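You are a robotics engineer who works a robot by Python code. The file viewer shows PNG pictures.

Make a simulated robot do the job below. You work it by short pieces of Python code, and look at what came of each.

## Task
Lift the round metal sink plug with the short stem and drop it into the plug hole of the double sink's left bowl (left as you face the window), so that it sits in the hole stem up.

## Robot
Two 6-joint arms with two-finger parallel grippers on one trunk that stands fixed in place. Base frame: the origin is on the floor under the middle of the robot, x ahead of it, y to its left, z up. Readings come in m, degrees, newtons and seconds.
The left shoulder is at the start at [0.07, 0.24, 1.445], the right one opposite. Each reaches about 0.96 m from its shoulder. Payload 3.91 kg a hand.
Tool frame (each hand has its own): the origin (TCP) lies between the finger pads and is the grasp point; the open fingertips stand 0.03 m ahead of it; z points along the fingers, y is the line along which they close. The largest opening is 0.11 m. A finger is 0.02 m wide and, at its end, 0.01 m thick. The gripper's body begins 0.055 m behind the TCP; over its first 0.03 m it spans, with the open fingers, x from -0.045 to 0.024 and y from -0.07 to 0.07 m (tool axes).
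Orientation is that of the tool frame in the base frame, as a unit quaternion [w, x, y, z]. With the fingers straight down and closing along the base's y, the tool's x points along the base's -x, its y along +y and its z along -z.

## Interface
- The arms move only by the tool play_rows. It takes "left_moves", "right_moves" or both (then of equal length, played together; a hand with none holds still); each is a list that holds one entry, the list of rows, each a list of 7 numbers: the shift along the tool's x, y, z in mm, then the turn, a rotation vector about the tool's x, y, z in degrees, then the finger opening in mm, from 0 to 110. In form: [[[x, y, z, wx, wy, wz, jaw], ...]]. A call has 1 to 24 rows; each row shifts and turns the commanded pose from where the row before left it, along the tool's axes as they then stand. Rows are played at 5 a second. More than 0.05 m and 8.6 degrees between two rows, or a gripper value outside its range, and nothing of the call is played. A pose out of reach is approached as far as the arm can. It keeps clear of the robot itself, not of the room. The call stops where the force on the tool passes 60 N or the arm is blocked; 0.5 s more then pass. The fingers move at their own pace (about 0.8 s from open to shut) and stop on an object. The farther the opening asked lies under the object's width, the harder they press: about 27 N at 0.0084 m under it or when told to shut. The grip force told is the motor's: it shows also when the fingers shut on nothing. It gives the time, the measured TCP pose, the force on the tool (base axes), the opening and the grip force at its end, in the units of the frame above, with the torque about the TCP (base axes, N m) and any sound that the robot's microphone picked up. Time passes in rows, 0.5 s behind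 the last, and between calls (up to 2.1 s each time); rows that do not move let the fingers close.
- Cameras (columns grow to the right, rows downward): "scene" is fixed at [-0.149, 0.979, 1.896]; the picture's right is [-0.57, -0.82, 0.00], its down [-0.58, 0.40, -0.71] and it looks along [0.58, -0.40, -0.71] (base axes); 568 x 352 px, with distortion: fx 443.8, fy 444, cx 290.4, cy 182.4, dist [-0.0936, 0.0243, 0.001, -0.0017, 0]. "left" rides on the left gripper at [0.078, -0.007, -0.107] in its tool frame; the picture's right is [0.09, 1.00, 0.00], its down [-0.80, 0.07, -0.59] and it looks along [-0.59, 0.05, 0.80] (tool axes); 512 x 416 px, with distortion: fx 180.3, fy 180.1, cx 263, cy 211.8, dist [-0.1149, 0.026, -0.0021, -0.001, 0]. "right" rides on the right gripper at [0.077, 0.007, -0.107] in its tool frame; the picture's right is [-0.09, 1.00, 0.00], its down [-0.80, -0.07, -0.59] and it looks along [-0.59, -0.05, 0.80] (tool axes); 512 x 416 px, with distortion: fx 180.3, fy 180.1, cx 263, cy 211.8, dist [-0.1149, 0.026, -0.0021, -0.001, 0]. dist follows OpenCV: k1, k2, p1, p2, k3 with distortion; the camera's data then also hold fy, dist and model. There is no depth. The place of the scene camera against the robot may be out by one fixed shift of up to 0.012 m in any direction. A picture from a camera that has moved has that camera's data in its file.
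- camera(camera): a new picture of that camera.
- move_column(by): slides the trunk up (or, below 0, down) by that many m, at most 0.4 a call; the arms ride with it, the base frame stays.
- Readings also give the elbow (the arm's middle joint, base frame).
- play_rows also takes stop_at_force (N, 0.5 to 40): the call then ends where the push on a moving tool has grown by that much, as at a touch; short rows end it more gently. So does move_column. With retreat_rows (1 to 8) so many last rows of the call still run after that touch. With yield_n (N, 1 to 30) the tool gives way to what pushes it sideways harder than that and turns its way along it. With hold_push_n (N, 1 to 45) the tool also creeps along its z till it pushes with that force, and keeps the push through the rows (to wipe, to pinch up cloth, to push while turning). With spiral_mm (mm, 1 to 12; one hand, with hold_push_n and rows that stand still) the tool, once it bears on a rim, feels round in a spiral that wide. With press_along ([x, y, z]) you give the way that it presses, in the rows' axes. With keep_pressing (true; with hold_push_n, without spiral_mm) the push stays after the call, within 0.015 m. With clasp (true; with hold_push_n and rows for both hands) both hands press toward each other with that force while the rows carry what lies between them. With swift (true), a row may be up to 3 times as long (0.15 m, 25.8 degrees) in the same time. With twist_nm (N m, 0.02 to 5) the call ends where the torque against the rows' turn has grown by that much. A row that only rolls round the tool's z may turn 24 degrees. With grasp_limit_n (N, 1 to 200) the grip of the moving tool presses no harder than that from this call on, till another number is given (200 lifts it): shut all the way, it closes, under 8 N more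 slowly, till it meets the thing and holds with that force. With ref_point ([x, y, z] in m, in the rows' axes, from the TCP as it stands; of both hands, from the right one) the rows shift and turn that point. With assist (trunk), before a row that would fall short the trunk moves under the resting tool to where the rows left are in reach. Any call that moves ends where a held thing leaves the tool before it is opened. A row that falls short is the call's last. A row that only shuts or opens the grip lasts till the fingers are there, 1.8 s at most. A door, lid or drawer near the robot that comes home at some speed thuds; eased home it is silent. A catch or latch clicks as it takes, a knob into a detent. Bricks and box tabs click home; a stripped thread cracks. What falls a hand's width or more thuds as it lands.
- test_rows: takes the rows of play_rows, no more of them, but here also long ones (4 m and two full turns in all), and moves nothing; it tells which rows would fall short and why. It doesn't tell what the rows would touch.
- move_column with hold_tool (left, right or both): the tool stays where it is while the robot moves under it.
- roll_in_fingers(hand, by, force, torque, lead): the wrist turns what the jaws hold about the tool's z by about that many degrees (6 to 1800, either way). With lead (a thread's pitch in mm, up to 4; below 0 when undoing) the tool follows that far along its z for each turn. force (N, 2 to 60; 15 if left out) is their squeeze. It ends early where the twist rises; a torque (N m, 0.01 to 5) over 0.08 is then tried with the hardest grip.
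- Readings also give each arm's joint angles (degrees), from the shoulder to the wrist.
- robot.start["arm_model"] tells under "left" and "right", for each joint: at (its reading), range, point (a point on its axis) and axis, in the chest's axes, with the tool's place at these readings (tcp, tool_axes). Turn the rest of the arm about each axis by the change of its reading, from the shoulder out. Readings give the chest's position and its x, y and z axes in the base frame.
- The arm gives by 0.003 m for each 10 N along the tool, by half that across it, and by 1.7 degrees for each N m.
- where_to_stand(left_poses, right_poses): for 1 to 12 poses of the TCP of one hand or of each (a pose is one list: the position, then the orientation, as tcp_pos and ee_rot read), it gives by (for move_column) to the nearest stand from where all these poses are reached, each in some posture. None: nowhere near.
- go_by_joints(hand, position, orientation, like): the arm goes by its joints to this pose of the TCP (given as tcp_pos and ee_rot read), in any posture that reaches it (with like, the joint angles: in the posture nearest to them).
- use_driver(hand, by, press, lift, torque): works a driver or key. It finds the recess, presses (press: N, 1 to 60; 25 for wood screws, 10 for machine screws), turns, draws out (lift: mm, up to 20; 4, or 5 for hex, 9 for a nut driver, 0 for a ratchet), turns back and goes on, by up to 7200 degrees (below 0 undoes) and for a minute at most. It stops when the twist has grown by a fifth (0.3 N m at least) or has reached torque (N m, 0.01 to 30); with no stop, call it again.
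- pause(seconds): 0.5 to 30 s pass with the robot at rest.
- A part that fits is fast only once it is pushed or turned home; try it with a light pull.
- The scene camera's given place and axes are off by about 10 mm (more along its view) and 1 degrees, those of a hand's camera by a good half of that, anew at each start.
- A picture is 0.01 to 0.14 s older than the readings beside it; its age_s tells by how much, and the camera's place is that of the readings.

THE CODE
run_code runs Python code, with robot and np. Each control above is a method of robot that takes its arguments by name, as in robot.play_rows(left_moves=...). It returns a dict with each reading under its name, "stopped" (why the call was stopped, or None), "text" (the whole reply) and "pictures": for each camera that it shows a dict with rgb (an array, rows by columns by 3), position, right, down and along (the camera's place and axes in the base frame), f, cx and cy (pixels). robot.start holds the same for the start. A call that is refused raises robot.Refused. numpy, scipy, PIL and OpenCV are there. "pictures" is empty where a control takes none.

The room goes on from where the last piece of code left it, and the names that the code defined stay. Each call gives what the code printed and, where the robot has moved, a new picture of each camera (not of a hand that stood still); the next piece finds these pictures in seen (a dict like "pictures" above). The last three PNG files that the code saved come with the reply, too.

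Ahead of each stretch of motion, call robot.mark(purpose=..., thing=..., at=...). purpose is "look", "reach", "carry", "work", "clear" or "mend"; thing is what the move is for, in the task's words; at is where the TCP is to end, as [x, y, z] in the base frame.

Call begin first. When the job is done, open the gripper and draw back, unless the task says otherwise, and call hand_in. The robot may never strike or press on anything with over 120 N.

Request:
begin()

```text
The code runs in /workdir/runs/start0.
t: 0.0
left_tcp_pos: [0.4091, 0.5613, 1.092]
left_ee_rot: [-0.001, 0.0, 1.0, -0.001]
left_contact_force: [-0.4, 0.1, 0.2]
left_ft_torque: [-0.03, -0.01, 0.0]
left_width: 0.1099
left_grip_force: 0.0
left_joint angles: [-21.1, 85.0, 0.0, 107.5, 78.6, -71.3, 18.4]
left_elbow: [0.0785, 0.6464, 1.4027]
right_tcp_pos: [0.7231, -0.2398, 1.1025]
right_ee_rot: [-0.001, 0.001, 1.0, -0.001]
right_contact_force: [0.2, 0.2, 0.3]
right_ft_torque: [-0.02, -0.01, 0.01]
right_width: 0.11
right_grip_force: 0.1
right_joint angles: [46.3, 0.1, 0.0, 66.1, 0.1, -112.3, 0.0]
right_elbow: [0.3801, -0.2404, 1.1737]
trunk travel left (down, up): [-0.94, 0.0]
chest position: [0.0041, 0.002, 1.4448]
chest axes: [[1.0, 0.0, -0.0029], [0.0, 1.0, -0.0016], [0.0029, 0.0016, 1.0]]
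at 0 s; pictures: scene, right, left
```

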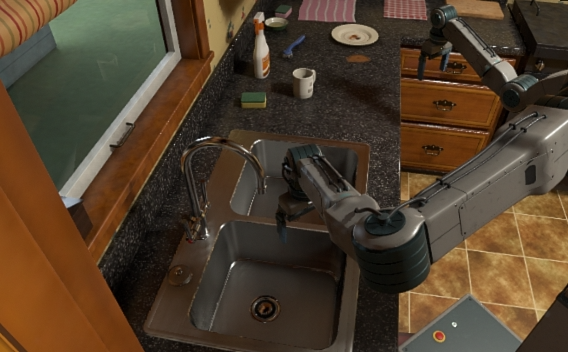

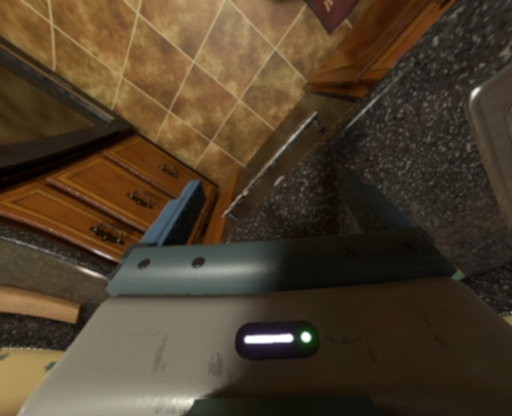

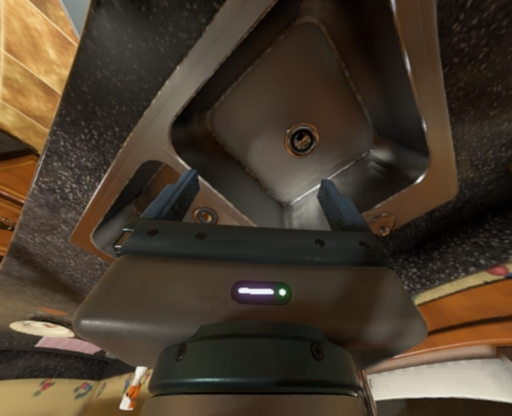

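```python
import cv2, numpy as np
from PIL import Image
from scipy.spatial.transform import Rotation as Rot
S=robot.start
print(S.keys())
for k,p in S['pictures'].items():
    print(k,{a:b for a,b in p.items() if a!='rgb'})
def crop(p,x0,y0,x1,y1,s,name,gam=1.0):
    im=p['rgb'][y0:y1,x0:x1]
    im=(255*(im/255.)**gam).astype(np.uint8)
    Image.fromarray(cv2.resize(im,None,fx=s,fy=s,interpolation=cv2.INTER_CUBIC)).save(name)
P=S['pictures']
crop(P['scene'],130,120,380,352,4,'a.png',0.7)
crop(P['left'],230,90,450,270,5,'b.png',0.7)
crop(P['scene'],155,250,205,300,16,'c.png',0.7)
print(S['arm_model'])
```

```text
dict_keys(['stopped', 'text', 't', 'left_tcp_pos', 'left_ee_rot', 'left_contact_force', 'left_ft_torque', 'left_width', 'left_grip_force', 'left_joint angles', 'left_elbow', 'right_tcp_pos', 'right_ee_rot', 'right_contact_force', 'right_ft_torque', 'right_width', 'right_grip_force', 'right_joint angles', 'right_elbow', 'trunk travel left (down, up)', 'chest position', 'chest axes', 'pictures', 'arm_model'])
scene {'position': array([-0.149,  0.979,  1.896]), 'right': array([-0.5708, -0.8211,  0.    ]), 'down': array([-0.5791,  0.4026, -0.7089]), 'along': array([ 0.5821, -0.4046, -0.7053]), 'f': 443.8, 'cx': 290.4, 'cy': 182.4, 'fy': 444.0, 'dist': array([-0.0936,  0.0243,  0.001 , -0.0017,  0.    ]), 'model': 'radial', 'age_s': 0.075}
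right {'position': array([ 0.647 , -0.2315,  1.21  ]), 'right': array([ 0.0886,  0.9961, -0.0012]), 'down': array([ 0.8012, -0.0705,  0.5941]), 'along': array([ 0.5917, -0.0536, -0.8044]), 'f': 180.3, 'cx': 263.0, 'cy': 211.8, 'fy': 180.1, 'dist': array([-0.1149,  0.026 , -0.0021, -0.001 ,  0.    ]), 'model': 'radial', 'age_s': 0.03}
left {'position': array([0.3297, 0.5543, 1.2007]), 'right': array([-0.0886,  0.996 , -0.0023]), 'down': array([0.8011, 0.0727, 0.5941]), 'along': array([ 0.5919,  0.0508, -0.8043]), 'f': 180.3, 'cx': 263.0, 'cy': 211.8, 'fy': 180.1, 'dist': array([-0.1149,  0.026 , -0.0021, -0.001 ,  0.    ]), 'model': 'radial', 'age_s': 0.04}
{'left': {'at': [-21.11, 84.98, 0.0, 107.48, 78.62, -71.33, 18.41], 'range': [[-66.0, 170.0], [-23.0, 147.0], [0.0, 0.0], [2.0, 144.0], [-164.0, 164.0], [-115.0, 115.0], [-172.0, 172.0]], 'point': [[0.0658, 0.1635, 0.0011], [0.0658, 0.2377, 0.0013], [0.062, 0.3603, -0.0086], [0.0717, 0.6462, -0.0388], [0.1804, 0.6308, -0.079], [0.4008, 0.5577, -0.1565], [0.401, 0.5578, -0.2115]], 'axis': [[0.0, -1.0, -0.0016], [0.9339, 0.0006, -0.3575], [0.0, 0.0, 0.0], [-0.3561, -0.0861, -0.9305], [-0.9002, 0.2988, 0.3169], [-0.316, -0.9487, -0.0033], [-0.0043, -0.002, 1.0]], 'slides': [False, False, False, False, False, False, False], 'tcp': [0.4016, 0.558, -0.3465], 'tool_axes': [[-1.0, 0.0002, -0.0043], [0.0001, 1.0, 0.002], [0.0043, 0.002, -1.0]]}, 'right': {'at': [46.31, 0.07, 0.0, 66.08, 0.09, -112.29, 0.01], 'range': [[-66.0, 170.0], [-23.0, 147.0], [0.0, 0.0], [2.0, 144.0], [-164.0, 164.0], [-115.0, 115.0], [-172.0, 172.0]], 'point': [[0.0658, -0.1681, 0.0006], [0.0658, -0.2423, 0.0005], [0.155, -0.2423, -0.0842], [0.3769, -0.2424, -0.2673], [0.491, -0.2425, -0.2416], [0.7171, -0.2428, -0.1477], [0.7173, -0.2427, -0.2027]], 'axis':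 [[0.0, -1.0, -0.0016], [-0.6886, 0.0011, -0.7251], [0.0, 0.0, 0.0], [-0.0009, -1.0, -0.0007], [0.9235, -0.0011, 0.3836], [-0.0003, -1.0, -0.0022], [0.0047, 0.0022, -1.0]], 'slides': [False, False, False, False, False, False, False], 'tcp': [0.718, -0.2424, -0.3377], 'tool_axes': [[-1.0, 0.0006, -0.0047], [0.0006, 1.0, 0.0022], [0.0047, 0.0022, -1.0]]}}
at 0 s; pictures: a.png, b.png, c.png
```

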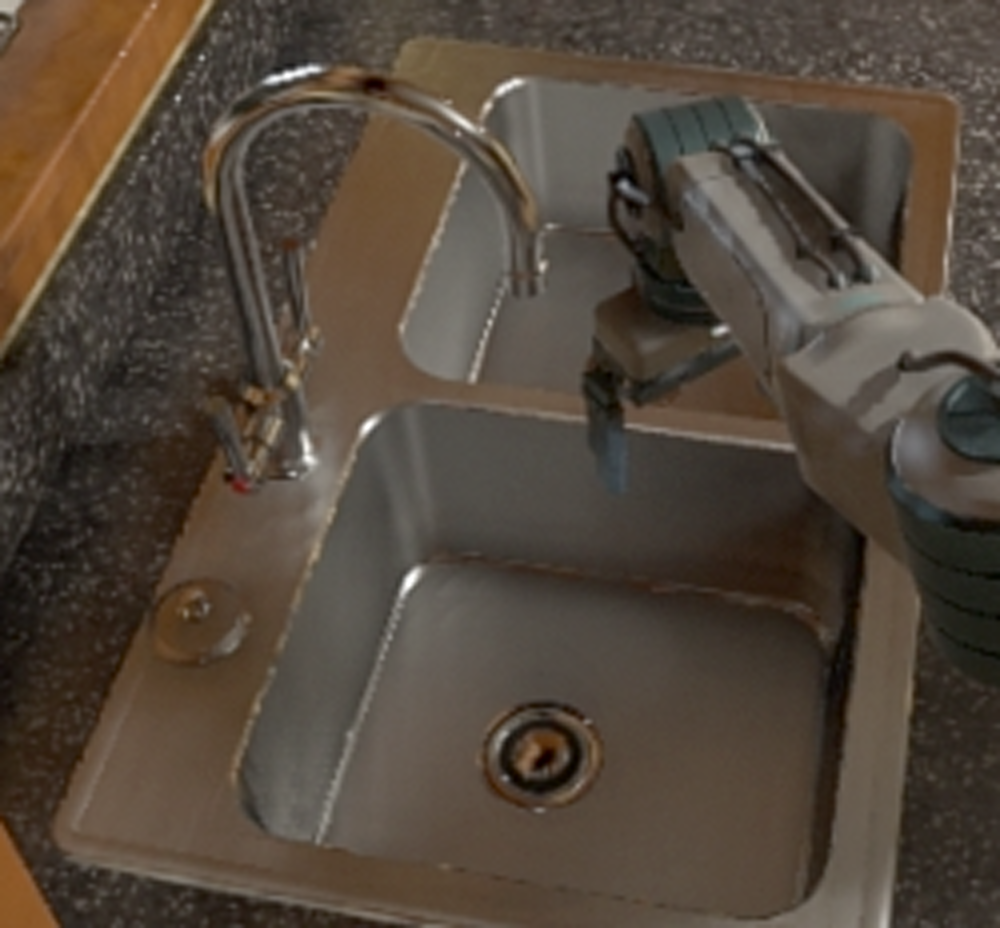

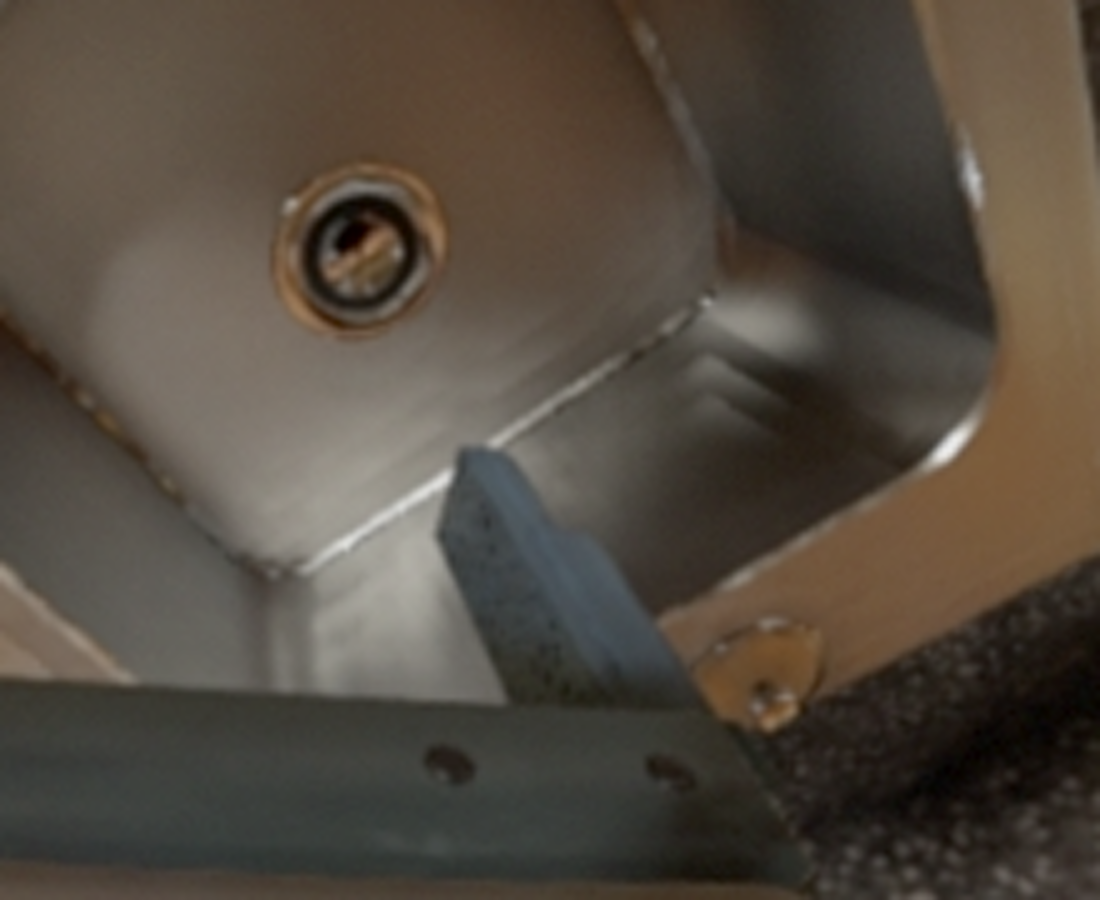

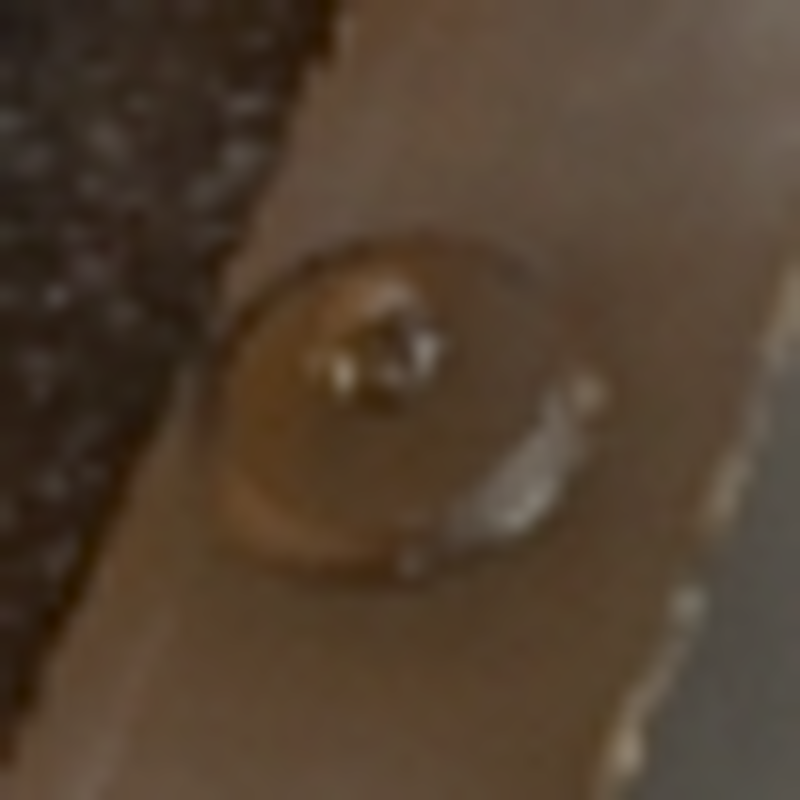

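```python
def K(p): return np.array([[p['f'],0,p['cx']],[0,p['fy'],p['cy']],[0,0,1.]])
def Rc(p): return np.array([p['right'],p['down'],p['along']]).T
def ray(p,uv):
    n=cv2.undistortPointsIter(np.array([[uv]],float),K(p),np.array(p['dist']),None,None,(3,100,1e-10))[0,0]
    d=Rc(p)@np.array([n[0],n[1],1]); return np.array(p['position']),d/np.linalg.norm(d)
def onz(p,uv,z):
    o,d=ray(p,uv); return o+d*(z-o[2])/d[2]
def proj(p,X):
    X=np.atleast_2d(X); c=(X-p['position'])@Rc(p)
    return cv2.projectPoints(c.astype(float),np.zeros(3),np.zeros(3),K(p),np.array(p['dist']))[0][:,0]
def tri(obs):
    A=np.zeros((3,3));b=np.zeros(3);rs=[ray(p,uv) for p,uv in obs]
    for o,d in rs:
        M=np.eye(3)-np.outer(d,d);A+=M;b+=M@o
    X=np.linalg.solve(A,b)
    return X,[np.linalg.norm(np.cross(X-o,d)) for o,d in rs]
np.set_printoptions(precision=4,suppress=True)
def cp(x,y,x0,y0,s): return (x0+(x+.5)/s-.5,y0+(y+.5)/s-.5)
sc,L0=P['scene'],P['left']
print('drain',tri([(sc,cp(542,755,130,120,4)),(L0,cp(360,251,230,90,5))]))
print('plug disc',tri([(sc,cp(405,410,155,250,16)),(L0,cp(760,672,230,90,5))]))
print('plug knob',tri([(sc,cp(375,335,155,250,16)),(L0,cp(776,710,230,90,5))]))
print('bottom corner',tri([(sc,cp(420,563,130,120,4)),(L0,cp(285,573,230,90,5))]))
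for z in (0.90,0.92):
  print(z)
  for n,q in dict(c1=(55,845),c2=(410,38),c3=(960,92),c4=(895,900),tap=(290,465),b1=(240,800),b2=(375,410),plug=(202,622)).items():
    print(n,onz(sc,cp(*q,130,120,4),z))
crop(sc,0,0,568,352,2.5,'a.png',0.7)
crop(L0,0,0,512,416,2.5,'b.png',0.7)
crop(L0,360,205,405,245,18,'c.png',0.7)
```

```text
drain (array([0.4406, 0.664 , 0.7123]), [np.float64(0.003764068058261433), np.float64(0.0037640680582614375)])
plug disc (array([0.5571, 0.8463, 0.9011]), [np.float64(0.0029388449277669196), np.float64(0.002938844927766974)])
plug knob (array([0.5615, 0.8464, 0.92  ]), [np.float64(0.004296841387626506), np.float64(0.004296841387626664)])
bottom corner (array([0.6332, 0.6549, 0.7297]), [np.float64(0.005592443666736652), np.float64(0.005592443666736575)])
0.9
c1 [0.4585 0.9887 0.9   ]
c2 [1.0188 0.4248 0.9   ]
c3 [0.6768 0.0658 0.9   ]
c4 [0.1446 0.5943 0.9   ]
tap [0.6393 0.7372 0.9   ]
b1 [0.4227 0.8821 0.9   ]
b2 [0.6497 0.6625 0.9   ]
plug [0.554  0.8459 0.9   ]
0.92
c1 [0.4463 0.9885 0.92  ]
c2 [0.9953 0.4359 0.92  ]
c3 [0.6602 0.0841 0.92  ]
c4 [0.1387 0.602  0.92  ]
tap [0.6235 0.7421 0.92  ]
b1 [0.4112 0.8841 0.92  ]
b2 [0.6337 0.6689 0.92  ]
plug [0.5399 0.8485 0.92  ]
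at 0 s; pictures: a.png, b.png, c.png
```

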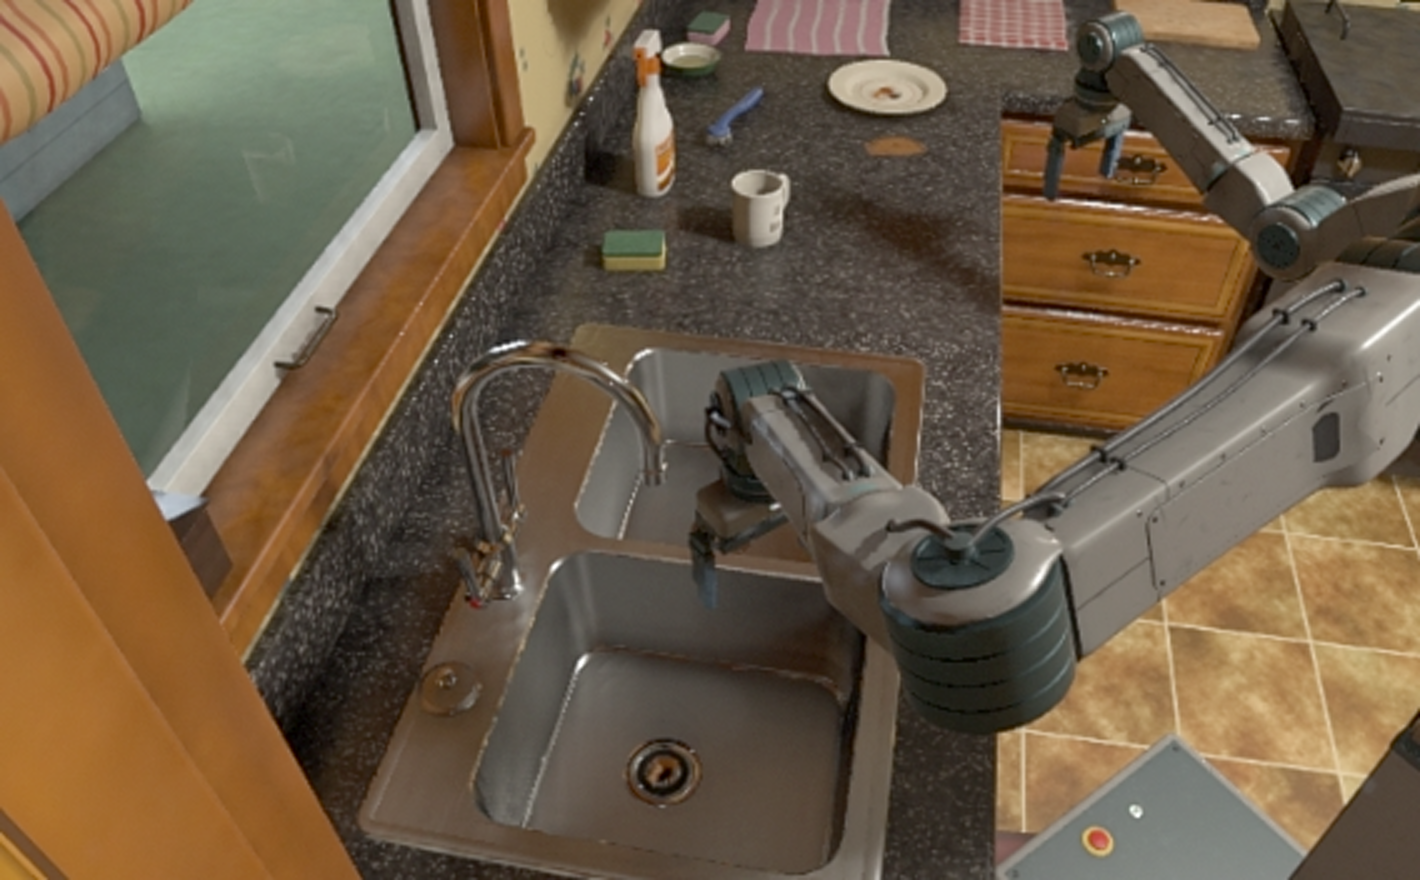

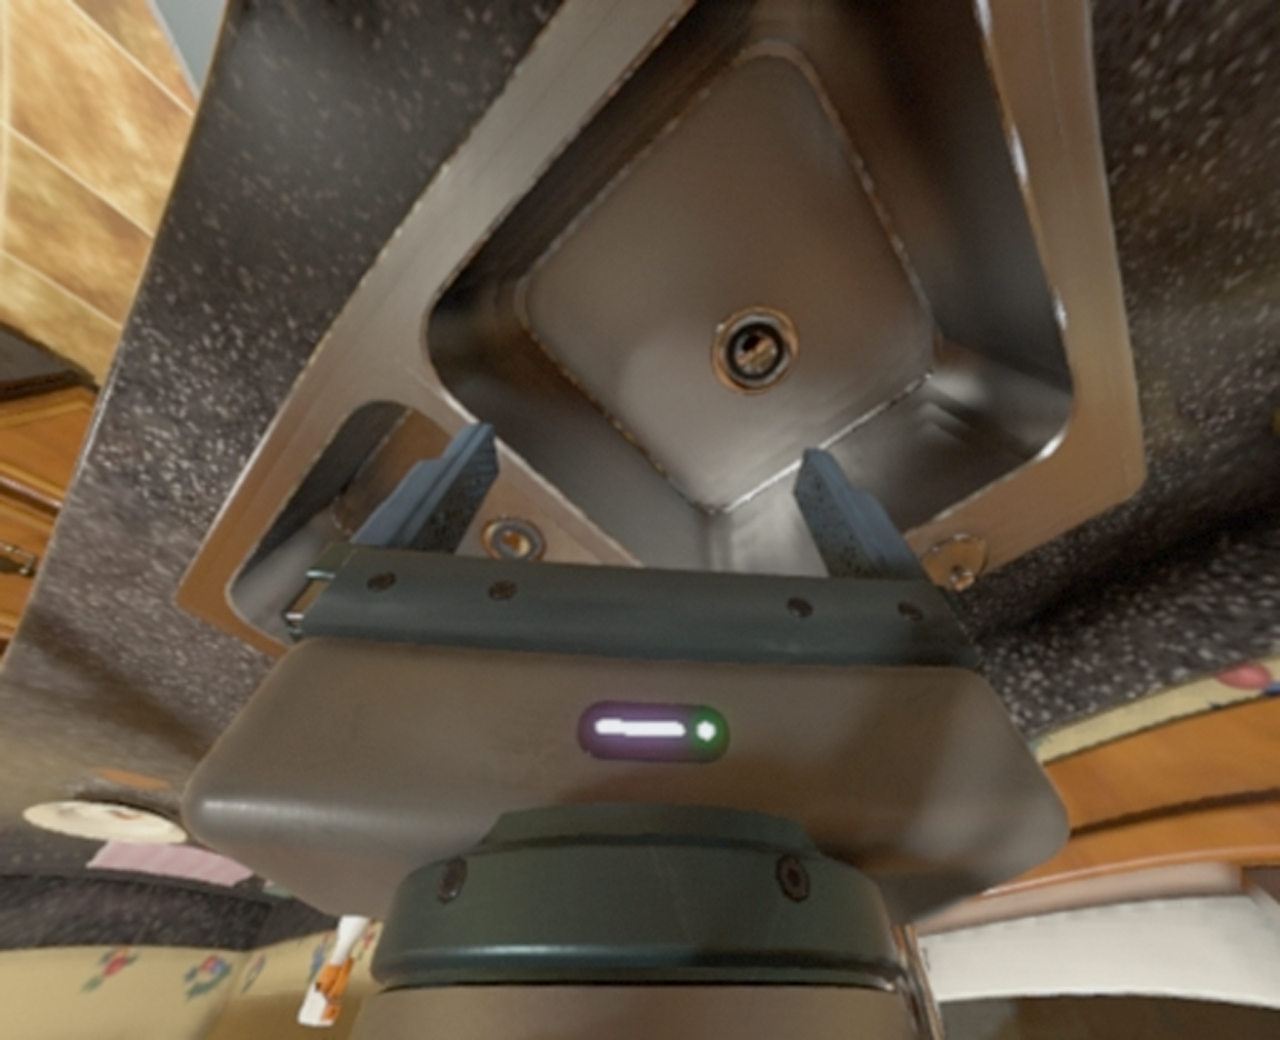

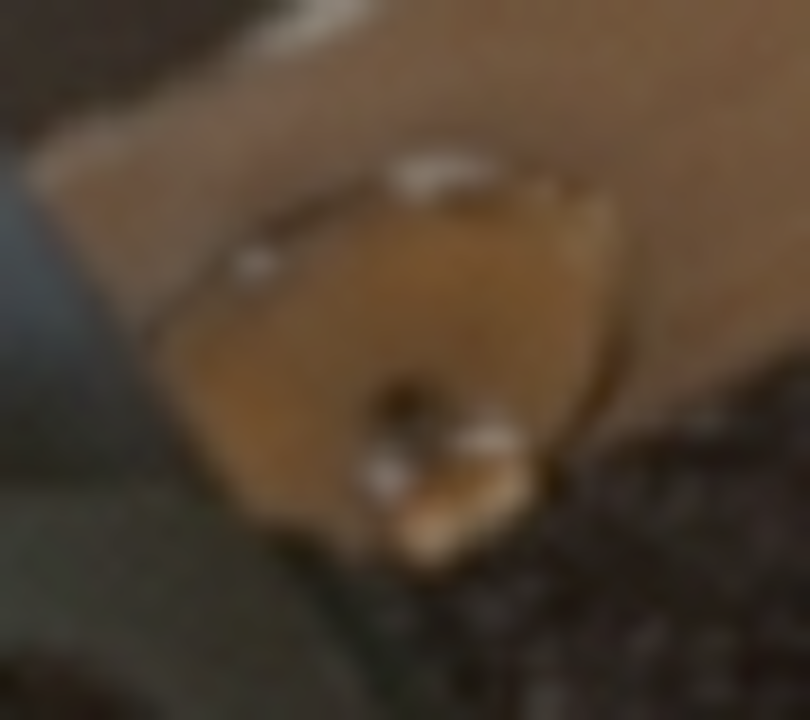

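```python
ims=[robot.camera(camera='scene')['pictures']['scene'] for i in range(8)]
scA=dict(ims[0]); scA['rgb']=np.mean([i['rgb'] for i in ims],0)
ims=[robot.camera(camera='left')['pictures']['left'] for i in range(8)]
LA=dict(ims[0]); LA['rgb']=np.mean([i['rgb'] for i in ims],0)
print({a:b for a,b in LA.items() if a!='rgb'})
crop(scA,160,125,280,300,7,'a.png',0.7)
crop(LA,90,190,170,280,10,'b.png',0.7)
crop(scA,240,285,290,335,16,'c.png',0.7)
def uv(X): return np.array([(X[0]+X[1])/2**.5,(X[1]-X[0])/2**.5,X[2]])
def xy(U): return np.array([(U[0]-U[1])/2**.5,(U[0]+U[1])/2**.5,U[2]])
```

```text
{'position': array([0.3297, 0.5543, 1.2007]), 'right': array([-0.0886,  0.996 , -0.0023]), 'down': array([0.8011, 0.0727, 0.5941]), 'along': array([ 0.5919,  0.0508, -0.8043]), 'f': 180.3, 'cx': 263.0, 'cy': 211.8, 'fy': 180.1, 'dist': array([-0.1149,  0.026 , -0.0021, -0.001 ,  0.    ]), 'model': 'radial', 'age_s': 0.04}
at 0 s; pictures: a.png, b.png, c.png
```

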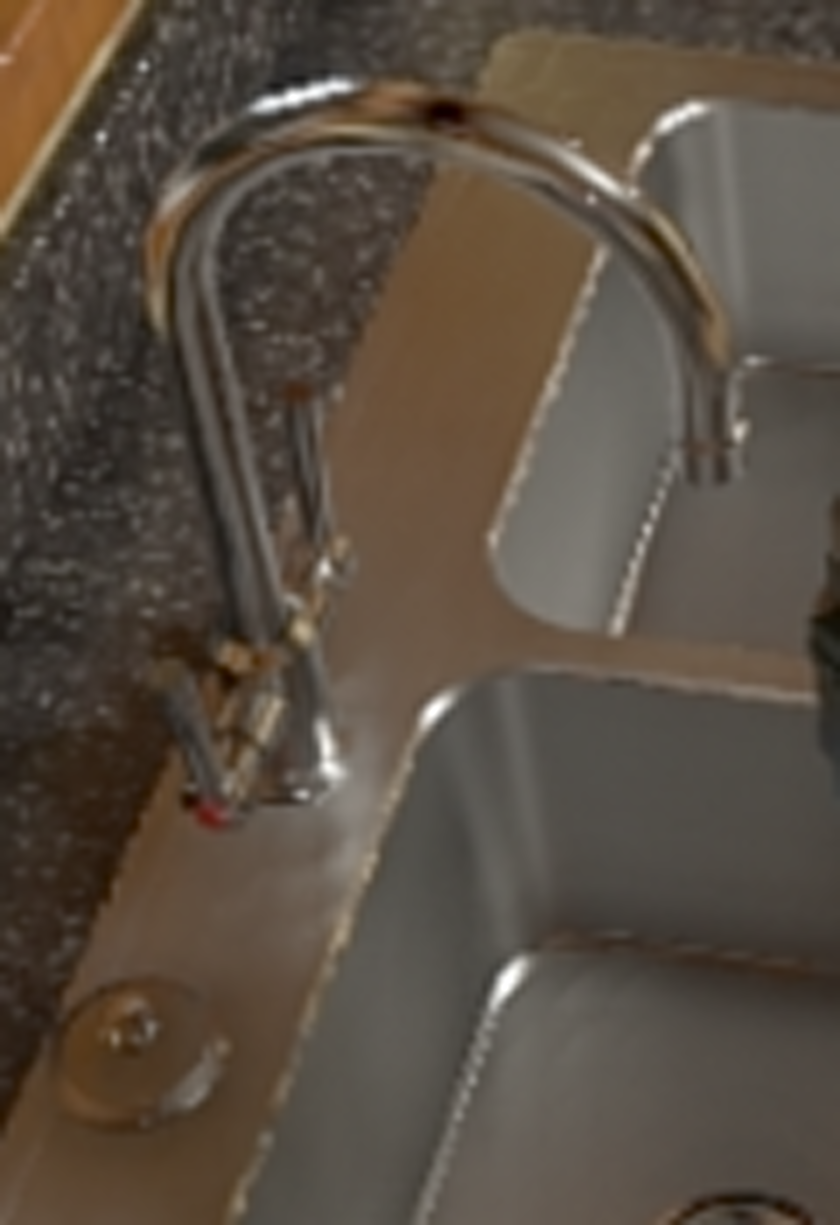

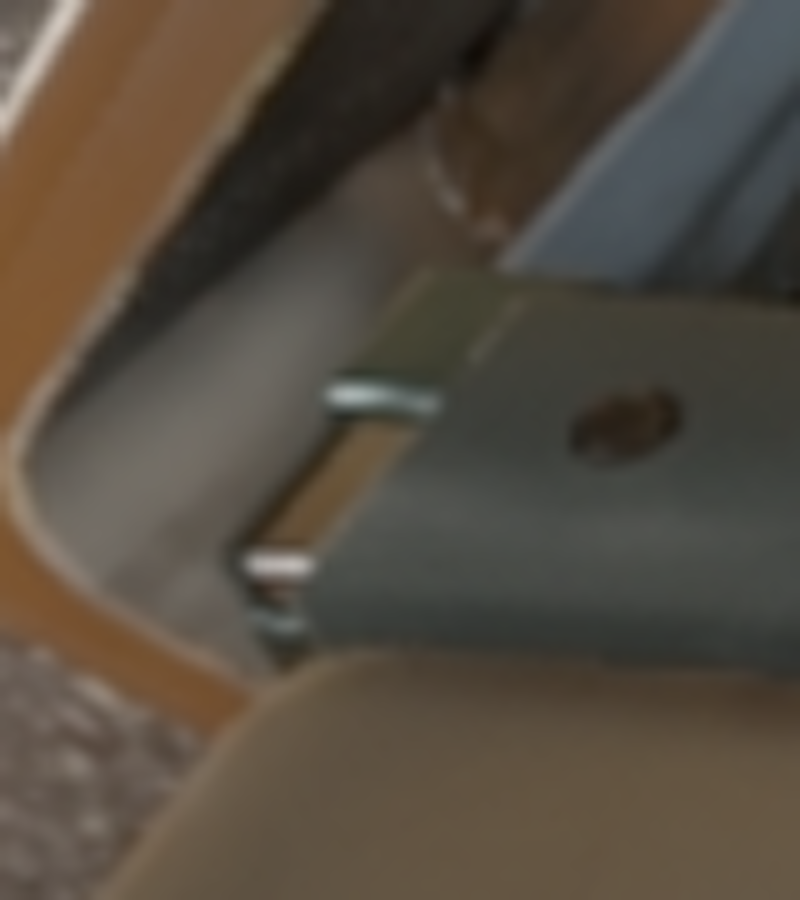

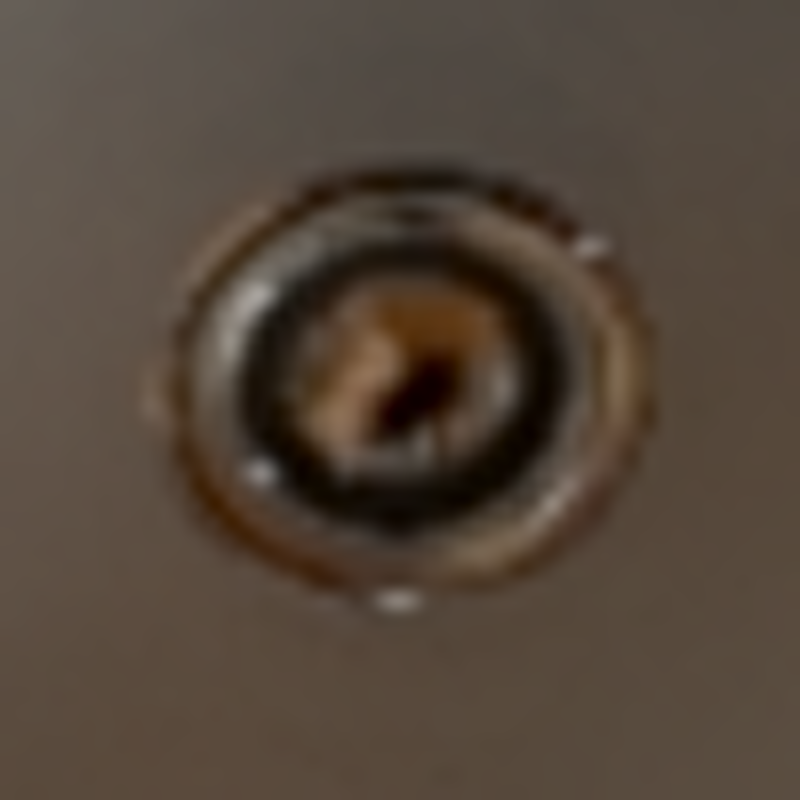

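```python
def onu(p,q,u):
    o,d=ray(p,q);o=uv(o);d=uv(d);return o+d*(u-o[0])/d[0]
def onv(p,q,v):
    o,d=ray(p,q);o=uv(o);d=uv(d);return o+d*(v-o[1])/d[1]
c7=lambda x,y:cp(x,y,160,125,7)
tb=uv(onz(sc,c7(295,768),0.897));print('tap base',tb)
for n,q in dict(red=(207,815),levertop=(172,672),body=(262,640),riser=(185,290),rl=(330,560),rltop=(300,392)).items(): print(n,onu(sc,c7(*q),tb[0]))
for n,q in dict(top=(400,112),tip=(712,475),bend=(700,350)).items():
    print(n,onv(sc,c7(*q),tb[1]),[uv(onz(sc,c7(*q),z)) for z in (1.05,1.1,1.15,1.2)])
print('plug',uv(onz(sc,cp(405,410,155,250,16),0.902)))
# wall
c25=lambda x,y:cp(x,y,0,0,2.5)
print('splash foot',uv(onz(sc,c25(585,185),0.895)),uv(onz(sc,c25(290,735),0.895)))
for u in (1.08,1.1,1.13): print('sill',onu(sc,c25(525,150),u),onu(sc,c25(225,610),u))
# gripper body width
Rt=Rot.from_quat(np.roll(S['left_ee_rot'],-1)).as_matrix()
for q in [(185,805),(1070,830),(300,640),(980,670)]:
    o,d=ray(L0,c25(*q));o=Rt.T@(o-S['left_tcp_pos']);d=Rt.T@d
    print(q,[o+d*(x-o[0])/d[0] for x in (0.024,0.035)])
def ori(az,lean):
    return Rot.from_euler('z',az,degrees=True)*Rot.from_euler('y',180-lean,degrees=True)
def wq(R): return list(np.roll(R.as_quat(),1))
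plug=np.array([0.557,0.846,0.912]);drain=np.array([0.4406,0.664,0.725])
for az in (35,45,55):
  for lean in (0,10,15,20,25,30):
    R=ori(az,lean);z=R.as_matrix()[:,2]
    ps=[list(plug-0.025*z)+wq(R),list(plug-0.025*z+[0,0,0.05])+wq(R),list(drain-0.025*z)+wq(R)]
    r=robot.where_to_stand(left_poses=[[float(a) for a in p] for p in ps]);print(az,lean,z,r['text'])
```

```text
tap base [0.9775 0.0617 0.897 ]
red [0.9775 0.138  0.963 ]
levertop [0.9775 0.1362 1.0442]
body [0.9775 0.0648 0.9805]
riser [0.9775 0.0634 1.1647]
rl [ 0.9775 -0.0077  0.9483]
rltop [ 0.9775 -0.0104  1.0431]
top [0.8889 0.0617 1.2559] [array([ 0.9861, -0.1751,  1.05  ]), array([ 0.9625, -0.1176,  1.1   ]), array([ 0.9389, -0.0601,  1.15  ]), array([ 0.9153, -0.0026,  1.2   ])]
tip [0.7925 0.0617 1.1042] [array([0.8065, 0.0113, 1.05  ]), array([0.7936, 0.0578, 1.1   ]), array([0.7806, 0.1043, 1.15  ]), array([0.7676, 0.1507, 1.2   ])]
bend [0.7937 0.0617 1.1652] [array([ 0.8264, -0.0543,  1.05  ]), array([ 0.8122, -0.004 ,  1.1   ]), array([0.7981, 0.0464, 1.15  ]), array([0.7839, 0.0967, 1.2   ])]
plug [0.9897 0.2078 0.902 ]
splash foot [ 1.1206 -0.7992  0.895 ] [1.138  0.2895 0.895 ]
sill [ 1.08   -0.4448  1.1623] [1.08   0.3417 1.1887]
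sill [ 1.1    -0.4952  1.1326] [1.1    0.3232 1.16  ]
sill [ 1.13   -0.5708  1.0879] [1.13   0.2955 1.1169]
(185, 805) [array([ 0.024 , -0.0553, -0.0916]), array([ 0.035 , -0.0458, -0.0949])]
(1070, 830) [array([ 0.024 ,  0.0502, -0.0911]), array([ 0.035 ,  0.0388, -0.0946])]
(300, 640) [array([ 0.024 , -0.0566, -0.0679]), array([ 0.035 , -0.0469, -0.0759])]
(980, 670) [array([ 0.024 ,  0.0518, -0.0663]), array([ 0.035 ,  0.0401, -0.0746])]
35 0 [ 0.  0. -1.] by: None
35 10 [ 0.1422  0.0996 -0.9848] by: None
35 15 [ 0.212   0.1485 -0.9659] by: -0.3
35 20 [ 0.2802  0.1962 -0.9397] by: -0.3
35 25 [ 0.3462  0.2424 -0.9063] by: -0.2
35 30 [ 0.4096  0.2868 -0.866 ] by: -0.2
45 0 [ 0.  0. -1.] by: None
45 10 [ 0.1228  0.1228 -0.9848] by: None
45 15 [ 0.183   0.183  -0.9659] by: -0.3
45 20 [ 0.2418  0.2418 -0.9397] by: -0.3
45 25 [ 0.2988  0.2988 -0.9063] by: -0.3
45 30 [ 0.3536  0.3536 -0.866 ] by: -0.3
55 0 [ 0.  0. -1.] by: None
55 10 [ 0.0996  0.1422 -0.9848] by: None
55 15 [ 0.1485  0.212  -0.9659] by: -0.3
55 20 [ 0.1962  0.2802 -0.9397] by: -0.3
55 25 [ 0.2424  0.3462 -0.9063] by: -0.3
55 30 [ 0.2868  0.4096 -0.866 ] by: -0.3
at 0 s; pictures: scene
```

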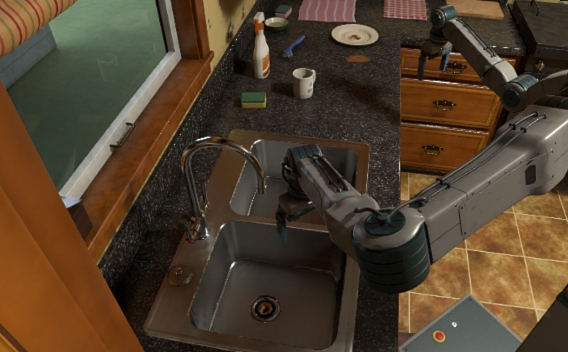

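```python
from scipy.optimize import least_squares
AM=S['arm_model']['left'];CH=np.array(S['chest position']);CA=np.array(S['chest axes']).T
def fk(q,dz=0):
    R=np.eye(3);t=np.zeros(3);pts=[]
    for i in range(7):
        p=np.array(AM['point'][i]);a=np.array(AM['axis'][i]);pts.append(R@p+t)
        if i==2: continue
        Ri=Rot.from_rotvec(a*np.radians(q[i]-AM['at'][i])).as_matrix()
        t=R@(p-Ri@p)+t;R=R@Ri
    c=CH+[0,0,dz]
    return CA@(R@AM['tcp']+t)+c,CA@R@np.array(AM['tool_axes']).T,[CA@p+c for p in pts]
idx=[0,1,3,4,5,6];rg=np.array(AM['range'])[idx]
def ik(p,R,dz,q0):
    def full(x): q=np.zeros(7);q[idx]=x;return q
    def f(x):
        a,b,_=fk(full(x),dz);return np.r_[(a-p)*1000,np.degrees((Rot.from_matrix(b)*R.inv()).as_rotvec())*3]
    r=least_squares(f,np.clip(np.array(q0)[idx],rg[:,0]+.1,rg[:,1]-.1),bounds=(rg[:,0],rg[:,1]),max_nfev=60);return full(r.x),np.linalg.norm(r.fun)
print(fk(AM['at'])[0])
print('counter edge',uv(onz(sc,c25(1000,400),0.895)),uv(onz(sc,c25(997,800),0.895)),uv(onz(L0,c25(150,260),0.895)),uv(onz(P['right'],(400,62),0.895)),uv(onz(P['right'],(280,182),0.895)))
print('bowl front',uv(onz(L0,c25(550,165),0.897)),'left',uv(onz(L0,c25(1020,170),0.897)),'right',uv(onz(L0,c25(560,495),0.897)),'back',uv(onz(L0,c25(980,490),0.897)))
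print('right tcp',uv(S['right_tcp_pos']),'drain',uv(drain))
for az in (25,35,45):
 for lean in (20,25,30):
  for dz in (-0.1,-0.15,-0.2):
    R=ori(az,lean);z=R.as_matrix()[:,2];out=[]
    for tgt in (plug,drain):
        q,e=ik(tgt-0.025*z,R,dz,AM['at']);pts=fk(q,dz)[2]
        out.append(f"e{e:.0f} q{np.round(q[idx]).astype(int)} el{np.round(uv(pts[3]),2)} wr{np.round(uv(pts[5]),2)}")
    print(az,lean,dz,' | '.join(out))
```

```text
[0.4047 0.5594 1.0962]
counter edge [ 0.4189 -0.366   0.895 ] [0.4173 0.2324 0.895 ] [ 0.4255 -0.099   0.895 ] [ 0.4226 -0.4654  0.895 ] [ 0.4219 -0.7235  0.895 ]
bowl front [0.5675 0.1288 0.897 ] left [0.734  0.3353 0.897 ] right [ 0.7198 -0.0234  0.897 ] back [0.9366 0.2463 0.897 ]
right tcp [ 0.3417 -0.6809  1.1025] drain [0.7811 0.158  0.725 ]
25 20 -0.1 e0 q[ 36  53  33  46 -66 -18] el[0.57 0.24 1.16] wr[0.92 0.23 1.11] | e0 q[ -7  46  71  45 -51  13] el[0.42 0.34 1.06] wr[0.71 0.18 0.93]
25 20 -0.15 e0 q[ 35  56  41  48 -72 -14] el[0.56 0.26 1.12] wr[0.92 0.23 1.11] | e0 q[-11  52  79  48 -53  19] el[0.43 0.37 1.05] wr[0.71 0.18 0.93]
25 20 -0.2 e0 q[ 36  59  46  48 -78 -12] el[0.57 0.27 1.08] wr[0.92 0.23 1.11] | e0 q[-15  60  86  52 -54  26] el[0.45 0.4  1.04] wr[0.71 0.18 0.93]
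25 25 -0.1 e0 q[ 29  54  40  52 -62 -15] el[0.55 0.26 1.15] wr[0.91 0.24 1.11] | e0 q[-10  46  73  43 -44  16] el[0.41 0.35 1.06] wr[0.7  0.19 0.92]
25 25 -0.15 e0 q[ 28  58  47  53 -67 -11] el[0.55 0.28 1.11] wr[0.91 0.24 1.11] | e0 q[-14  53  81  45 -47  23] el[0.42 0.38 1.05] wr[0.7  0.19 0.92]
25 25 -0.2 e0 q[ 28  61  52  54 -71  -9] el[0.55 0.29 1.08] wr[0.91 0.24 1.11] | e0 q[-19  61  88  49 -48  30] el[0.44 0.41 1.05] wr[0.7  0.19 0.92]
25 30 -0.1 e0 q[ 23  56  45  56 -56 -13] el[0.54 0.28 1.14] wr[0.89 0.24 1.1 ] | e0 q[-13  46  74  39 -38  19] el[0.4  0.36 1.06] wr[0.68 0.19 0.91]
25 30 -0.15 e0 q[ 22  60  52  58 -60  -9] el[0.54 0.3  1.11] wr[0.89 0.24 1.1 ] | e0 q[-17  53  83  41 -41  27] el[0.41 0.39 1.05] wr[0.68 0.19 0.91]
25 30 -0.2 e0 q[ 22  63  56  59 -64  -6] el[0.54 0.32 1.08] wr[0.89 0.24 1.1 ] | e0 q[-22  62  90  43 -41  36] el[0.43 0.41 1.06] wr[0.68 0.19 0.91]
35 20 -0.1 e0 q[ 35  52  36  42 -66  -5] el[0.56 0.24 1.15] wr[0.92 0.22 1.11] | e0 q[ -7  45  72  39 -53  26] el[0.41 0.34 1.06] wr[0.71 0.17 0.93]
35 20 -0.15 e0 q[ 34  55  43  44 -72  -2] el[0.56 0.26 1.11] wr[0.92 0.22 1.11] | e0 q[-10  51  80  42 -56  32] el[0.43 0.36 1.04] wr[0.71 0.17 0.93]
35 20 -0.2 e0 q[ 35  58  48  45 -78   0] el[0.56 0.27 1.08] wr[0.92 0.22 1.11] | e0 q[-14  59  87  47 -58  38] el[0.44 0.39 1.03] wr[0.71 0.17 0.93]
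35 25 -0.1 e0 q[ 28  54  43  46 -62  -1] el[0.55 0.26 1.14] wr[0.9  0.22 1.11] | e0 q[ -9  45  74  35 -47  30] el[0.4  0.34 1.06] wr[0.69 0.17 0.92]
35 25 -0.15 e0 q[ 27  57  50  48 -67   2] el[0.55 0.28 1.11] wr[0.9  0.22 1.11] | e0 q[-13  51  83  38 -51  36] el[0.42 0.37 1.04] wr[0.69 0.17 0.92]
35 25 -0.2 e0 q[ 28  60  54  49 -72   4] el[0.55 0.29 1.08] wr[0.9  0.22 1.11] | e0 q[-17  59  89  42 -53  43] el[0.44 0.4  1.04] wr[0.69 0.17 0.92]
35 30 -0.1 e0 q[ 22  55  48  48 -56   2] el[0.53 0.28 1.14] wr[0.89 0.22 1.1 ] | e0 q[-12  45  76  30 -42  35] el[0.39 0.35 1.06] wr[0.68 0.18 0.91]
35 30 -0.15 e0 q[ 21  59  54  50 -61   6] el[0.53 0.3  1.11] wr[0.89 0.22 1.1 ] | e0 q[-16  51  84  32 -46  41] el[0.41 0.38 1.04] wr[0.68 0.18 0.91]
35 30 -0.2 e0 q[ 21  63  59  52 -65   8] el[0.54 0.32 1.08] wr[0.89 0.22 1.1 ] | e0 q[-20  59  91  35 -48  48] el[0.43 0.41 1.04] wr[0.68 0.18 0.91]
45 20 -0.1 e0 q[ 35  52  38  38 -67   7] el[0.56 0.23 1.15] wr[0.92 0.2  1.11] | e0 q[ -6  44  73  34 -56  38] el[0.41 0.33 1.05] wr[0.71 0.16 0.93]
45 20 -0.15 e0 q[ 34  55  45  39 -73  10] el[0.56 0.25 1.11] wr[0.92 0.2  1.11] | e0 q[ -9  50  81  37 -60  43] el[0.43 0.36 1.03] wr[0.71 0.16 0.93]
45 20 -0.2 e0 q[ 35  57  49  40 -79  11] el[0.56 0.26 1.08] wr[0.92 0.2  1.11] | e0 q[-12  57  88  42 -62  48] el[0.44 0.38 1.02] wr[0.71 0.16 0.93]
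45 25 -0.1 e0 q[ 28  53  45  40 -63  12] el[0.55 0.26 1.14] wr[0.9  0.2  1.11] | e0 q[ -8  44  75  28 -52  43] el[0.4  0.33 1.05] wr[0.69 0.16 0.92]
45 25 -0.15 e0 q[ 28  56  51  41 -69  14] el[0.55 0.27 1.1 ] wr[0.9  0.2  1.11] | e0 q[-11  50  83  32 -56  48] el[0.42 0.36 1.03] wr[0.69 0.16 0.92]
45 25 -0.2 e0 q[ 29  59  55  43 -74  16] el[0.55 0.28 1.07] wr[0.9  0.2  1.11] | e0 q[-15  57  90  36 -58  53] el[0.43 0.39 1.02] wr[0.69 0.16 0.92]
45 30 -0.1 e0 q[ 23  54  50  40 -58  16] el[0.53 0.27 1.13] wr[0.88 0.2  1.1 ] | e0 q[-10  43  77  22 -48  48] el[0.39 0.34 1.05] wr[0.67 0.16 0.91]
45 30 -0.15 e0 q[ 22  58  56  42 -63  19] el[0.54 0.29 1.1 ] wr[0.88 0.2  1.1 ] | e0 q[-14  49  85  25 -52  53] el[0.41 0.37 1.03] wr[0.67 0.16 0.91]
45 30 -0.2 e0 q[ 23  61  60  44 -68  20] el[0.54 0.31 1.07] wr[0.88 0.2  1.1 ] | e0 q[-17  56  92  30 -55  58] el[0.43 0.4  1.02] wr[0.67 0.16 0.91]
at 0 s; pictures: none, as the robot has not moved
```

```python
from scipy.spatial.transform import Slerp
def q2R(q): return Rot.from_quat(np.roll(q,-1))
cur=[np.array(S['left_tcp_pos']),q2R(S['left_ee_rot'])]
def mkrows(poses,jaws,start=None):
    p,R=start or cur;rows=[]
    for (p2,R2),j in zip(poses,jaws):
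        rows.append([float(a) for a in np.r_[R.inv().apply(p2-p)*1000,np.degrees((R.inv()*R2).as_rotvec()),j]]);p,R=p2,R2
    return rows
for lean in (20,25):
  for dz in (0.08,0.12,0.16):
    R=ori(28,lean);z=R.as_matrix()[:,2]
    g=plug-0.028*z+[0,0,dz]
    r=robot.test_rows(left_moves=[mkrows([(g-0.06*z,R),(g,R),(g+[0,0,0.02],R),(drain-0.028*z+[0,0,dz],R)],[40]*4)])
    print(lean,dz,r['text'])
def rimclear(q,dz):
    pts=fk(q,dz)[2];a=uv(pts[4]);b=uv(pts[5]);a=b+(a-b)*1.45
    m=[]
    for s in np.linspace(0,1,30):
        X=a+(b-a)*s
        inside=max(0,min(X[0]-0.5675,0.335-X[1]))
        m.append(np.hypot(inside,X[2]-0.897))
    return round(min(m),3),round(np.argmin(m)/29,2)
for az in (10,28,45):
 for lean in (20,23,25):
  for dz in (-0.03,-0.08,-0.1,-0.12,-0.15):
    R=ori(az,lean);z=R.as_matrix()[:,2]
    q,e=ik(drain-0.028*z,R,dz,AM['at']);print(az,lean,dz,round(e),np.round(q),rimclear(q,dz))
```

```text
20 0.08 every row is in reach
20 0.12 every row is in reach
20 0.16 left hand would fall short: row 1 (row 1: the arm can't take that pose from this posture; short by 0.272 m and 30.0 degrees; another posture of the arm reaches the last pose; with assist the robot looks for a place from which the rows are in reach)
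25 0.08 every row is in reach
25 0.12 left hand would fall short: row 1 (row 1: the arm can't take that pose from this posture; short by 0.256 m and 33.0 degrees; another posture of the arm reaches the last pose; with assist the robot looks for a place from which the rows are in reach)
25 0.16 left hand would fall short: row 1 (row 1: the arm can't take that pose from this posture; short by 0.279 m and 35.0 degrees; another posture of the arm reaches the last pose; with assist the robot looks for a place from which the rows are in reach)
10 20 -0.03 0 [ -1.  40.   0.  55.  54. -44. -19.] (np.float64(0.101), np.float64(0.66))
10 20 -0.08 0 [ -6.  46.   0.  66.  54. -48. -11.] (np.float64(0.093), np.float64(0.62))
10 20 -0.1 0 [ -8.  48.   0.  70.  55. -49.  -8.] (np.float64(0.091), np.float64(0.59))
10 20 -0.12 0 [ -9.  50.   0.  73.  56. -50.  -5.] (np.float64(0.09), np.float64(0.59))
10 20 -0.15 0 [-12.  54.   0.  78.  57. -51.  -1.] (np.float64(0.089), np.float64(0.59))
10 23 -0.03 0 [ -2.  41.   0.  56.  56. -41. -20.] (np.float64(0.095), np.float64(0.66))
10 23 -0.08 0 [ -8.  46.   0.  67.  55. -44. -11.] (np.float64(0.089), np.float64(0.62))
10 23 -0.1 0 [-10.  48.   0.  70.  56. -45.  -7.] (np.float64(0.087), np.float64(0.62))
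10 23 -0.12 0 [-11.  51.   0.  74.  56. -46.  -4.] (np.float64(0.086), np.float64(0.62))
10 23 -0.15 0 [-14.  55.   0.  79.  58. -46.   0.] (np.float64(0.086), np.float64(0.59))
10 25 -0.03 0 [ -3.  41.   0.  56.  57. -38. -21.] (np.float64(0.091), np.float64(0.69))
10 25 -0.08 0 [ -9.  46.   0.  67.  56. -41. -11.] (np.float64(0.085), np.float64(0.66))
10 25 -0.1 0 [-11.  48.   0.  71.  56. -42.  -7.] (np.float64(0.083), np.float64(0.66))
10 25 -0.12 0 [-13.  51.   0.  74.  57. -43.  -4.] (np.float64(0.083), np.float64(0.62))
10 25 -0.15 0 [-16.  55.   0.  79.  58. -43.   1.] (np.float64(0.083), np.float64(0.62))
28 20 -0.03 0 [ -1.  39.   0.  58.  41. -45.   8.] (np.float64(0.094), np.float64(0.66))
28 20 -0.08 0 [ -6.  44.   0.  69.  42. -50.  15.] (np.float64(0.087), np.float64(0.62))
28 20 -0.1 0 [ -8.  46.   0.  72.  43. -51.  18.] (np.float64(0.085), np.float64(0.62))
28 20 -0.12 0 [ -9.  49.   0.  76.  44. -53.  20.] (np.float64(0.083), np.float64(0.59))
28 20 -0.15 0 [-11.  53.   0.  80.  46. -54.  24.] (np.float64(0.082), np.float64(0.59))
28 23 -0.03 0 [ -3.  39.   0.  59.  40. -41.  10.] (np.float64(0.088), np.float64(0.69))
28 23 -0.08 0 [ -8.  44.   0.  70.  41. -46.  17.] (np.float64(0.081), np.float64(0.66))
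28 23 -0.1 0 [ -9.  46.   0.  74.  42. -48.  20.] (np.float64(0.079), np.float64(0.66))
28 23 -0.12 0 [-11.  49.   0.  77.  43. -49.  22.] (np.float64(0.078), np.float64(0.62))
28 23 -0.15 0 [-13.  53.   0.  82.  44. -50.  26.] (np.float64(0.078), np.float64(0.62))
28 25 -0.03 0 [ -4.  39.   0.  60.  39. -39.  11.] (np.float64(0.083), np.float64(0.69))
28 25 -0.08 0 [ -9.  44.   0.  71.  40. -44.  18.] (np.float64(0.077), np.float64(0.69))
28 25 -0.1 0 [-10.  46.   0.  74.  40. -45.  21.] (np.float64(0.075), np.float64(0.66))
28 25 -0.12 0 [-12.  49.   0.  78.  41. -47.  24.] (np.float64(0.074), np.float64(0.66))
28 25 -0.15 0 [-15.  53.   0.  82.  43. -48.  28.] (np.float64(0.074), np.float64(0.62))
45 20 -0.03 0 [ -0.  37.   0.  59.  31. -48.  31.] (np.float64(0.091), np.float64(0.66))
45 20 -0.08 0 [ -4.  42.   0.  70.  33. -54.  37.] (np.float64(0.083), np.float64(0.62))
45 20 -0.1 0 [ -6.  44.   0.  73.  34. -56.  39.] (np.float64(0.08), np.float64(0.62))
45 20 -0.12 0 [ -7.  47.   0.  77.  35. -58.  41.] (np.float64(0.078), np.float64(0.59))
45 20 -0.15 0 [ -9.  50.   0.  81.  38. -60.  44.] (np.float64(0.075), np.float64(0.59))
45 23 -0.03 0 [ -2.  37.   0.  61.  28. -46.  34.] (np.float64(0.084), np.float64(0.69))
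45 23 -0.08 0 [ -6.  42.   0.  71.  30. -52.  39.] (np.float64(0.076), np.float64(0.66))
45 23 -0.1 0 [ -7.  44.   0.  75.  31. -54.  41.] (np.float64(0.074), np.float64(0.66))
45 23 -0.12 0 [ -9.  46.   0.  78.  32. -55.  43.] (np.float64(0.072), np.float64(0.62))
45 23 -0.15 0 [-11.  50.   0.  83.  34. -58.  46.] (np.float64(0.07), np.float64(0.62))
45 25 -0.03 0 [ -3.  37.   0.  62.  25. -44.  36.] (np.float64(0.079), np.float64(0.69))
45 25 -0.08 0 [ -7.  42.   0.  72.  27. -50.  41.] (np.float64(0.072), np.float64(0.66))
45 25 -0.1 0 [ -8.  44.   0.  76.  29. -52.  43.] (np.float64(0.069), np.float64(0.66))
45 25 -0.12 0 [-10.  46.   0.  79.  30. -54.  45.] (np.float64(0.068), np.float64(0.66))
45 25 -0.15 0 [-12.  50.   0.  84.  32. -56.  48.] (np.float64(0.066), np.float64(0.62))
at 0 s; pictures: scene
```

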